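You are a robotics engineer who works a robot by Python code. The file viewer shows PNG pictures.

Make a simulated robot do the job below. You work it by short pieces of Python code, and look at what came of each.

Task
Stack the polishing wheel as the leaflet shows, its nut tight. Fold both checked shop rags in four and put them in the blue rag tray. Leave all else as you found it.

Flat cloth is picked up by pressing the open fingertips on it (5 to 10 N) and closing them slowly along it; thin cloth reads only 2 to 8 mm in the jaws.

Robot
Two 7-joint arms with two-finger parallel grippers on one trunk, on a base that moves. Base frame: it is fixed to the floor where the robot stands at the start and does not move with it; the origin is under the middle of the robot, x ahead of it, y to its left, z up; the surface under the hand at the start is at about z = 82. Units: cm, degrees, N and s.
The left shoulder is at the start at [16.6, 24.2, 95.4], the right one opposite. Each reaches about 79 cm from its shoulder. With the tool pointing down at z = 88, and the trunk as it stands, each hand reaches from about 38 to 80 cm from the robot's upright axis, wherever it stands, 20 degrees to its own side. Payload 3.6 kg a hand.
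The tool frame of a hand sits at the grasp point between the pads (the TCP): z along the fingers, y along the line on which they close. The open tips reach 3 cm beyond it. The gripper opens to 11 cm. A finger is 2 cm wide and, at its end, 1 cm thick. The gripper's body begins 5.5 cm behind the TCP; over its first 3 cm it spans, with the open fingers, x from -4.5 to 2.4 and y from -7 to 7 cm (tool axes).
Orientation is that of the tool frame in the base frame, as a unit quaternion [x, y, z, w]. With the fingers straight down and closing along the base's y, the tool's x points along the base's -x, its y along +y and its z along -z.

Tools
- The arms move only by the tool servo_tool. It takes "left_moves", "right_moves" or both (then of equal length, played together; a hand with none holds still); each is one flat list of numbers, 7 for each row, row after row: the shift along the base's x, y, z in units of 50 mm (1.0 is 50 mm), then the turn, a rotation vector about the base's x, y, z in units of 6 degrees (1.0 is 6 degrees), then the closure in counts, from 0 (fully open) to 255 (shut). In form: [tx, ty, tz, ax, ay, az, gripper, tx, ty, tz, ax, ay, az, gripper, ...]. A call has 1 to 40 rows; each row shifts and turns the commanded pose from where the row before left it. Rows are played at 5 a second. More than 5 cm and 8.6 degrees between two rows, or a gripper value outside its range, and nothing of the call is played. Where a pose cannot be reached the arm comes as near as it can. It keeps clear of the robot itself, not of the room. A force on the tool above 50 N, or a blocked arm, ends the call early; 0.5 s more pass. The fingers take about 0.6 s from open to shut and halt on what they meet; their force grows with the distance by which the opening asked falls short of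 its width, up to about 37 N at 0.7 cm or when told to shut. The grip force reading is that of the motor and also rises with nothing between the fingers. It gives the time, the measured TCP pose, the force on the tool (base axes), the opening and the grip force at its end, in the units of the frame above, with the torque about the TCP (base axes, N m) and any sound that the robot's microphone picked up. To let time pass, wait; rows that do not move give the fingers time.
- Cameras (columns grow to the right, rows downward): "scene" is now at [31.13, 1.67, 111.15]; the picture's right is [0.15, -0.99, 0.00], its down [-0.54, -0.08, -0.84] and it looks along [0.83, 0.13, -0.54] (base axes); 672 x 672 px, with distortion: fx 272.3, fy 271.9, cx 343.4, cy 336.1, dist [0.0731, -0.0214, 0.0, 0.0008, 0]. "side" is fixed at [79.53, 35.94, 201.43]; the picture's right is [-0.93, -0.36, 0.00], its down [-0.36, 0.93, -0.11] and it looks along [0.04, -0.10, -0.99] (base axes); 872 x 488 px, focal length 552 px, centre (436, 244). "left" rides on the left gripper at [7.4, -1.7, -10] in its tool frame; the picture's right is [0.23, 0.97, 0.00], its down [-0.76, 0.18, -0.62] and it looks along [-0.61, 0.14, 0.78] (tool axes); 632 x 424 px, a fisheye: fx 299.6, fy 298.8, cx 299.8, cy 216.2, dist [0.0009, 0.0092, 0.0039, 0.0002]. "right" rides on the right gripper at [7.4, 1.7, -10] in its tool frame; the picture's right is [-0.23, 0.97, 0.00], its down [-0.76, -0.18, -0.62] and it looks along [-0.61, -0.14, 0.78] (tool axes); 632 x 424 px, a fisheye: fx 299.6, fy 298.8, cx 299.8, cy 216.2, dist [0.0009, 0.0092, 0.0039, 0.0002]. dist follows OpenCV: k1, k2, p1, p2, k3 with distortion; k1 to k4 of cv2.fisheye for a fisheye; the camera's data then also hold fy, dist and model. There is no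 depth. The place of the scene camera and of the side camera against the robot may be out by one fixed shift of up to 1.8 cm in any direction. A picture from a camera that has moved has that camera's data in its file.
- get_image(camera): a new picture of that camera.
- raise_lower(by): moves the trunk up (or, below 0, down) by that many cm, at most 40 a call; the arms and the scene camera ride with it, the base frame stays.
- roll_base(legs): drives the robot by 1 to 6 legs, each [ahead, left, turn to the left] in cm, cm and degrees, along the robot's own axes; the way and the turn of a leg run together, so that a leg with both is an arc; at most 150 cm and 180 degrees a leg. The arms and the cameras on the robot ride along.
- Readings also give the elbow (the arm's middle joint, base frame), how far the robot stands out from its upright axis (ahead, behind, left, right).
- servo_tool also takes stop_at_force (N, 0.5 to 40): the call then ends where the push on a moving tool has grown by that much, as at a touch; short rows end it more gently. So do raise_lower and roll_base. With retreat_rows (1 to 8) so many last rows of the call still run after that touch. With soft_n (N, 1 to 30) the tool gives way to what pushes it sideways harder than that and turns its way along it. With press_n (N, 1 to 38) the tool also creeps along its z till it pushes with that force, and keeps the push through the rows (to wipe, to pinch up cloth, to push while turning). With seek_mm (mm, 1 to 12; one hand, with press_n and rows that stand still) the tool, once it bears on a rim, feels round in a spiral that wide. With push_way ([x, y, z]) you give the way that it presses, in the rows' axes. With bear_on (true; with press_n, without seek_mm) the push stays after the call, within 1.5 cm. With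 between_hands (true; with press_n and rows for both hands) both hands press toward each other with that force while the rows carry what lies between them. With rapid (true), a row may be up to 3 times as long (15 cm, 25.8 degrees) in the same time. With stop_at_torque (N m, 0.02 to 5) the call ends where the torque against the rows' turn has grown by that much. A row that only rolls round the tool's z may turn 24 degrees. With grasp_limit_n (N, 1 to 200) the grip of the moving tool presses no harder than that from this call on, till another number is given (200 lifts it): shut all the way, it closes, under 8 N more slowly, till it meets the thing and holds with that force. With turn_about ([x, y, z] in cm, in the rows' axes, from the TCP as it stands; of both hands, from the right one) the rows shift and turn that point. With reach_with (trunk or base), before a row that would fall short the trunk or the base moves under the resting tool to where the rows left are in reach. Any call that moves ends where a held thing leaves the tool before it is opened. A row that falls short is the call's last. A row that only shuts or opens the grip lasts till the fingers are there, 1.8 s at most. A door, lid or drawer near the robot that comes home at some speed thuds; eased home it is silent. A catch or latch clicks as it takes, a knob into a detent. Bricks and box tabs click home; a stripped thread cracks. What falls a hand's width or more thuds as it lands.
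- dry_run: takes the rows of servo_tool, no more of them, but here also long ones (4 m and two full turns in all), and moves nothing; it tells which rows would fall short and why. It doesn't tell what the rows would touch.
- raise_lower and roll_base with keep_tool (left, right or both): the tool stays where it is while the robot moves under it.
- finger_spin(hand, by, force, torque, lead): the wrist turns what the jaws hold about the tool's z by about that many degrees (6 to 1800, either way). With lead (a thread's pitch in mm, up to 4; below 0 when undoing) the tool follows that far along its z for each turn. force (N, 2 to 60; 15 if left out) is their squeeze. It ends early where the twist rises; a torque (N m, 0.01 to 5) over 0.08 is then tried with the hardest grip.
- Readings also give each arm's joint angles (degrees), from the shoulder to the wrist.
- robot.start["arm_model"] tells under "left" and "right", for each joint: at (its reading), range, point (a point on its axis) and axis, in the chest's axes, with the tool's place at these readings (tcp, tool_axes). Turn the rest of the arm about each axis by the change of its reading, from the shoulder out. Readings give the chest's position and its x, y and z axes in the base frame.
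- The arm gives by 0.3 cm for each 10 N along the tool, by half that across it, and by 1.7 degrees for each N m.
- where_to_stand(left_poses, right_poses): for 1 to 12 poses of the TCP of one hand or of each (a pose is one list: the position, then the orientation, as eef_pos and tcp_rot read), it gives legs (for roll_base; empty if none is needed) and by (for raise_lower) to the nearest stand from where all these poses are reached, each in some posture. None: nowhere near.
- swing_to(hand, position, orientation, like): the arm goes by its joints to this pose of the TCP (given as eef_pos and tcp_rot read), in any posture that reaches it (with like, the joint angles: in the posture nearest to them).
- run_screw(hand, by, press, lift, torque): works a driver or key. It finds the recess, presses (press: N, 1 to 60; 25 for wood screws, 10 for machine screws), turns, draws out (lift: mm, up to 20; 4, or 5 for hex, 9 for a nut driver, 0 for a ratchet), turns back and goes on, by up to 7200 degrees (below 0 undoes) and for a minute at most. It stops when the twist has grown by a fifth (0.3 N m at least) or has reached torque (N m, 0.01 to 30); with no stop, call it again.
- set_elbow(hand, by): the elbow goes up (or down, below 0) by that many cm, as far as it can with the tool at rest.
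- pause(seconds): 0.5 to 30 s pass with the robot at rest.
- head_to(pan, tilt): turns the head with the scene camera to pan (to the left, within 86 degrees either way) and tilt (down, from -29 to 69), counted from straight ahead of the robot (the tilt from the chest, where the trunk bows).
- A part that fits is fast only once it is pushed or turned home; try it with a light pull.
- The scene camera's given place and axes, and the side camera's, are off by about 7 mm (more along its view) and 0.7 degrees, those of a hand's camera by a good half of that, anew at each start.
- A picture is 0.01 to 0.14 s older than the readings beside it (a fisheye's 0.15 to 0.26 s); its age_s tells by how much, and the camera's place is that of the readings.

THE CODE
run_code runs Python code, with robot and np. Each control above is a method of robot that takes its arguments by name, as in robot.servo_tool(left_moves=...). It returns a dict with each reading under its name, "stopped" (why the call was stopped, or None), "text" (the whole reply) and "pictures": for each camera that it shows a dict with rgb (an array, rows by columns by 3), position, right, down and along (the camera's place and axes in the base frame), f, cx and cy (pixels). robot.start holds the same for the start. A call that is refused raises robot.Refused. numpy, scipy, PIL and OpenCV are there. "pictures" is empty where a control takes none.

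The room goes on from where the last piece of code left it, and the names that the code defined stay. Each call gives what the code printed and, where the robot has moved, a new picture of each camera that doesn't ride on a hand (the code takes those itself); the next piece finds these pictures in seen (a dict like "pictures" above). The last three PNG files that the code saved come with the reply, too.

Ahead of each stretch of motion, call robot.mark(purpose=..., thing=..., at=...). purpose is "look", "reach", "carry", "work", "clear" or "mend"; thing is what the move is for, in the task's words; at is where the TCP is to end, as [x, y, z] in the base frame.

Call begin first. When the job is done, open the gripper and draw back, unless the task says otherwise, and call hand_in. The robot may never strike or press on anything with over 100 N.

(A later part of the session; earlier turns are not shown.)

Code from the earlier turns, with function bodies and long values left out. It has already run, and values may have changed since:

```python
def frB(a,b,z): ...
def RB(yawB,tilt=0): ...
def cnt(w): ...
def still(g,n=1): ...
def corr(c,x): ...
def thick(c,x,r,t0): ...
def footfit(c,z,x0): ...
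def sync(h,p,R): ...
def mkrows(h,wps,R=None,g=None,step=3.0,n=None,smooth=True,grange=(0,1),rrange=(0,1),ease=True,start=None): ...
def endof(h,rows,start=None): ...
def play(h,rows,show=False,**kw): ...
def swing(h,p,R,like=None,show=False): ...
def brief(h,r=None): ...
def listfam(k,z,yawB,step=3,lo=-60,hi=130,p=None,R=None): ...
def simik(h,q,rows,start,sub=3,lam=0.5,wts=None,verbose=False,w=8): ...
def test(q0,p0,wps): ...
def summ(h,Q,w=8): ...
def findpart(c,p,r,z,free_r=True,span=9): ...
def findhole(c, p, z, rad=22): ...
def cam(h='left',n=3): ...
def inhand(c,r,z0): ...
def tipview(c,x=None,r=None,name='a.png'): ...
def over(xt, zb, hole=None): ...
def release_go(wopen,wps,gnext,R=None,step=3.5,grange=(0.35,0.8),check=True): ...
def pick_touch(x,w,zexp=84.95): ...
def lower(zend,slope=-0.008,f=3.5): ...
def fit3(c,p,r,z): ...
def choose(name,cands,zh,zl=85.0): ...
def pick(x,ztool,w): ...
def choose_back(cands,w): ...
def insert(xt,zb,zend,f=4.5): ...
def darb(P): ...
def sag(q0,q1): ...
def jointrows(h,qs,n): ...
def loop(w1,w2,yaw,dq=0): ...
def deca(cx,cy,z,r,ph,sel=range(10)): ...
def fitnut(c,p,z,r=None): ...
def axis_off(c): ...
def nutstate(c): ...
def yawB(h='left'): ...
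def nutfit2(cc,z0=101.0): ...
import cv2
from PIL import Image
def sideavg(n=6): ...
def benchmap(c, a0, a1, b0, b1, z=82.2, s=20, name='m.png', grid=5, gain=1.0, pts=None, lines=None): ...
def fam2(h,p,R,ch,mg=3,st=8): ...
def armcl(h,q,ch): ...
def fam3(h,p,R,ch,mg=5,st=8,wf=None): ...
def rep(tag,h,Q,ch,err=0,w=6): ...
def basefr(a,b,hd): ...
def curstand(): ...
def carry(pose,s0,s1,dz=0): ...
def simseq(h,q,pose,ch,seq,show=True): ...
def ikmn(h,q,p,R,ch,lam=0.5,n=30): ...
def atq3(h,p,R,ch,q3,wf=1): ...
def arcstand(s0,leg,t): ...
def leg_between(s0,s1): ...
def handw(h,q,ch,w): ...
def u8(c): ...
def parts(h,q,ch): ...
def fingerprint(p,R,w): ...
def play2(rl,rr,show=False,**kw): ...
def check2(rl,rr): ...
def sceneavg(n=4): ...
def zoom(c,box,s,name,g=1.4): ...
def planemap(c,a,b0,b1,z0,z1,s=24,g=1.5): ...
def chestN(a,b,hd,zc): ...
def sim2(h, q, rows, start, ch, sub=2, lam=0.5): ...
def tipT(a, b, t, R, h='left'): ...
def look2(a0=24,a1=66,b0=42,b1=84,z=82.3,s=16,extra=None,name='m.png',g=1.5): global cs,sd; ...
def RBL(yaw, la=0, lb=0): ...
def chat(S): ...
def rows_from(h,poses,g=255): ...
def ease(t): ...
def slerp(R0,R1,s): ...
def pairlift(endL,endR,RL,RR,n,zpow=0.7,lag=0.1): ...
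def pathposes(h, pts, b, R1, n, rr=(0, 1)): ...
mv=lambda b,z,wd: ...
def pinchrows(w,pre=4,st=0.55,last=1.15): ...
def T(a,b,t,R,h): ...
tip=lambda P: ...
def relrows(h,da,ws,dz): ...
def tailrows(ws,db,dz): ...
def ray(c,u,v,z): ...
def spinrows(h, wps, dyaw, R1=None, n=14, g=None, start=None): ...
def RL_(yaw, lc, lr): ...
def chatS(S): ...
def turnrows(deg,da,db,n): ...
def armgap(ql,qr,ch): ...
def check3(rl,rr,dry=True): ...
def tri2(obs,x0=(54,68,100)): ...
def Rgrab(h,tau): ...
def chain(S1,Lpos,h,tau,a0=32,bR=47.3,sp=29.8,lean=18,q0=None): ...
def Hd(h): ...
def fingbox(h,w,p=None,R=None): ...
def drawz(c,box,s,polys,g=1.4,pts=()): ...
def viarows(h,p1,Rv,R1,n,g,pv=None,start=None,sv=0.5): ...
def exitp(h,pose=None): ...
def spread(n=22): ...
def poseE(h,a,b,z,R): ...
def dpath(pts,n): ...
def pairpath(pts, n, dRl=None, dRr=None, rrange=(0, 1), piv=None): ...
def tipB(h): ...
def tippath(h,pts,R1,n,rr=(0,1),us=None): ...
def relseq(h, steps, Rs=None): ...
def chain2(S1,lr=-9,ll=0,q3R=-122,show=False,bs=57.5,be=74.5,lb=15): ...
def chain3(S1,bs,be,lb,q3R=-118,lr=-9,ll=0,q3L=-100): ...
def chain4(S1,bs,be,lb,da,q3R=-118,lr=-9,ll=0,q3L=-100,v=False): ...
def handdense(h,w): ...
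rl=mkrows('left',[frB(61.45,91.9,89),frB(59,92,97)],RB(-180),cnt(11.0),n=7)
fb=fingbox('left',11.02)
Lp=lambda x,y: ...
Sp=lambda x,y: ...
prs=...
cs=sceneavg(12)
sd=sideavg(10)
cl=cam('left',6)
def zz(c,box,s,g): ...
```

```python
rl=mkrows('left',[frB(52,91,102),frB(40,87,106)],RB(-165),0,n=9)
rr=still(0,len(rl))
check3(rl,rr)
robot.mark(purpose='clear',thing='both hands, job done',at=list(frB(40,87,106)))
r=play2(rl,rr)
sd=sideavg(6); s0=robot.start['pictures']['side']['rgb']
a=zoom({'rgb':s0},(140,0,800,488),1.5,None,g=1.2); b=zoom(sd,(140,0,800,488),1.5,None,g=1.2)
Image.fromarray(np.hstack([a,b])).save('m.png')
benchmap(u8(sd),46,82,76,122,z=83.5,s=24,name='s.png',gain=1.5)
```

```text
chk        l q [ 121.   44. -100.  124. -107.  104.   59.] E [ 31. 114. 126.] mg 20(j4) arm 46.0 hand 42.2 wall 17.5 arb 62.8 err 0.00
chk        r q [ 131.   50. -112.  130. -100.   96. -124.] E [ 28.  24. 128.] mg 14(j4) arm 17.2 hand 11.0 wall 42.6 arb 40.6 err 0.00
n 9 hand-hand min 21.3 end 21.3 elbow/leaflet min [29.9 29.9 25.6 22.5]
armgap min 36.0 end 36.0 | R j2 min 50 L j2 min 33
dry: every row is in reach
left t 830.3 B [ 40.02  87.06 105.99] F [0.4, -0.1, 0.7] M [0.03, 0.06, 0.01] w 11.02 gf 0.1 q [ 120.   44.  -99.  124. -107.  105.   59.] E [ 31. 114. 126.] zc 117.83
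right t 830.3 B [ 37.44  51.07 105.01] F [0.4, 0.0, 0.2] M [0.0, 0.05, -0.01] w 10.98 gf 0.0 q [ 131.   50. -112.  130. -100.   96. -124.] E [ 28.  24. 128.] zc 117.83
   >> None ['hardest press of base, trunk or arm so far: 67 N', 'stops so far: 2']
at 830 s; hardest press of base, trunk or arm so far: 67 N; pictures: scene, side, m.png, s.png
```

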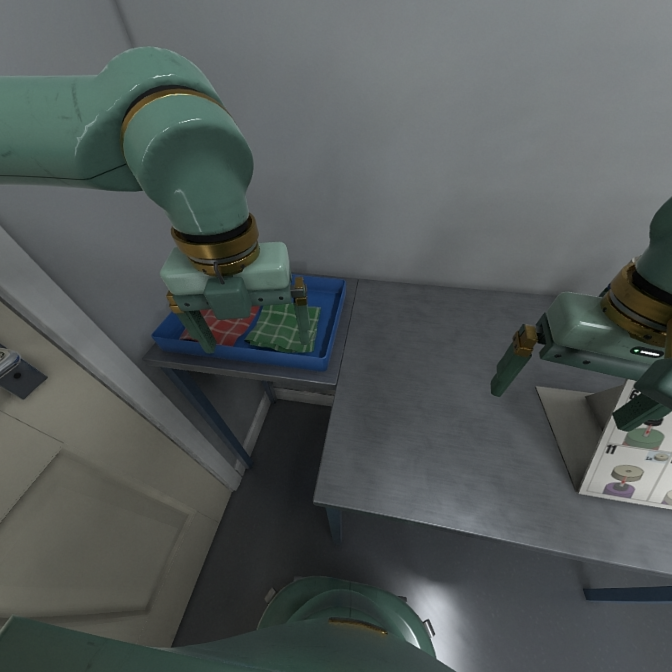

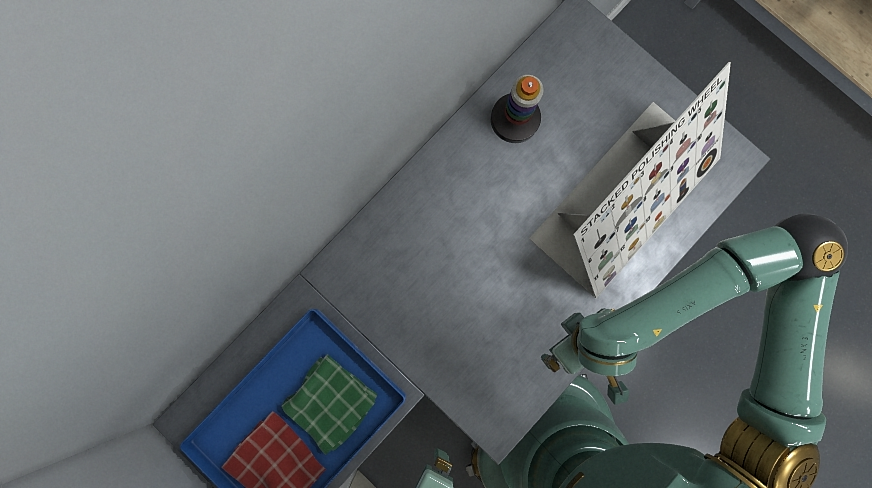

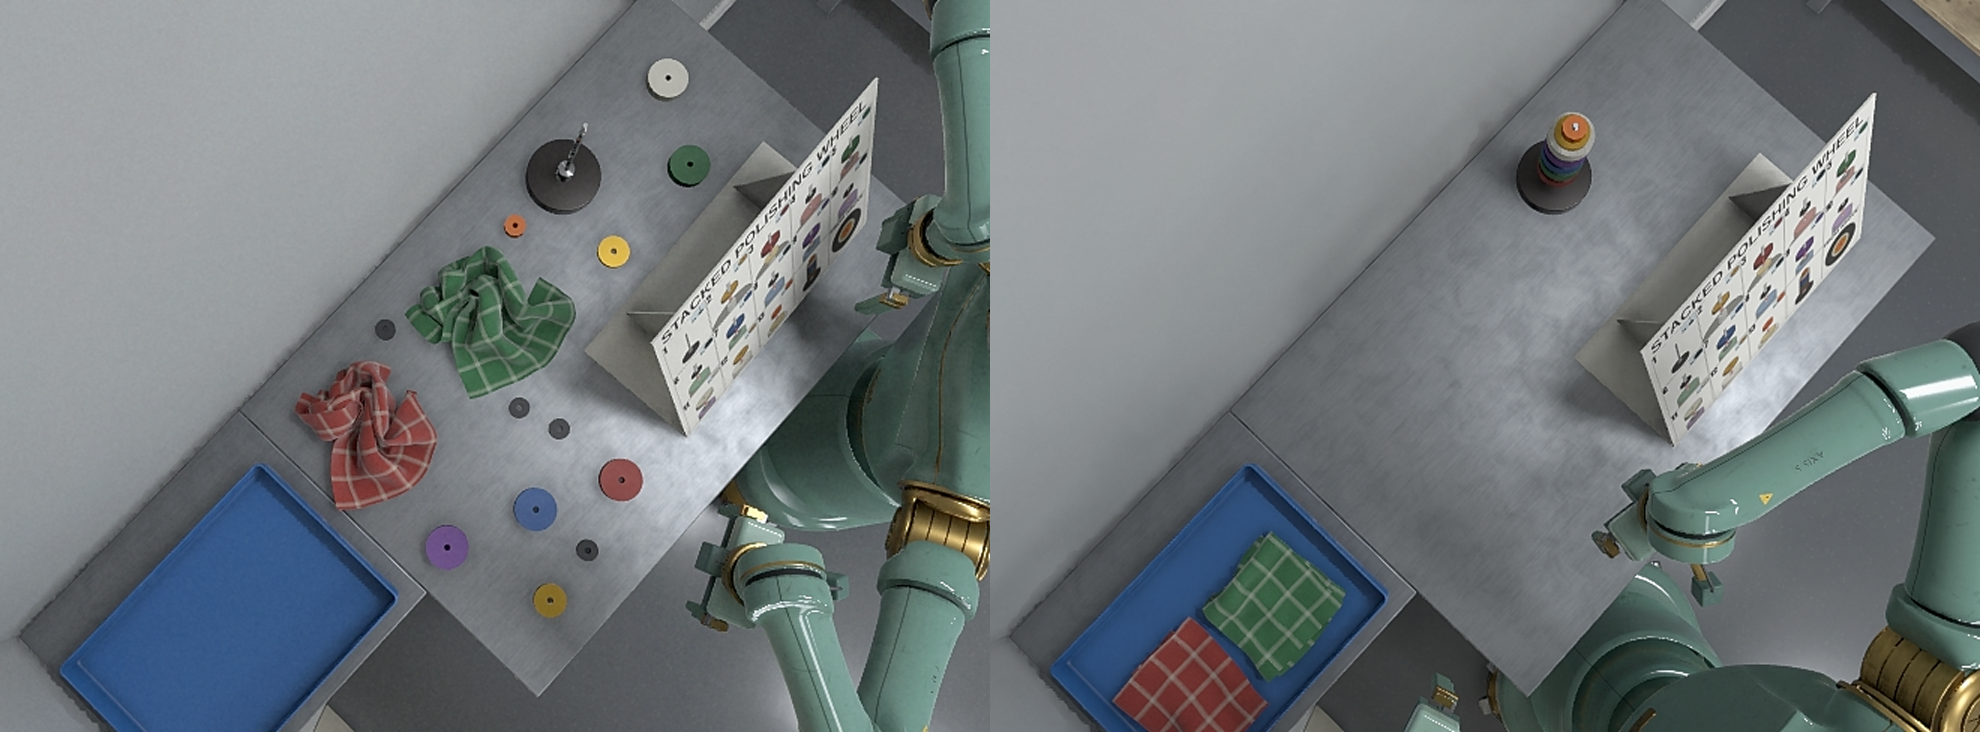

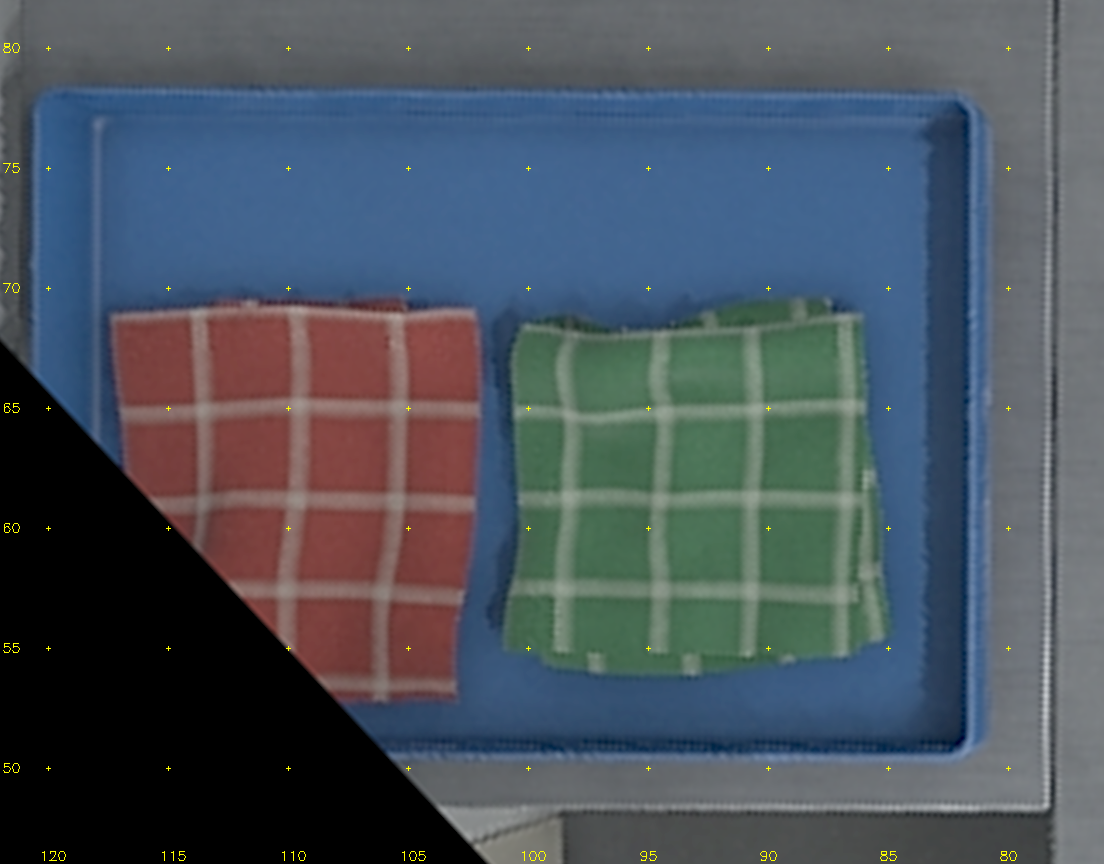

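Request:
hand_in()

```text
Handed in.
```

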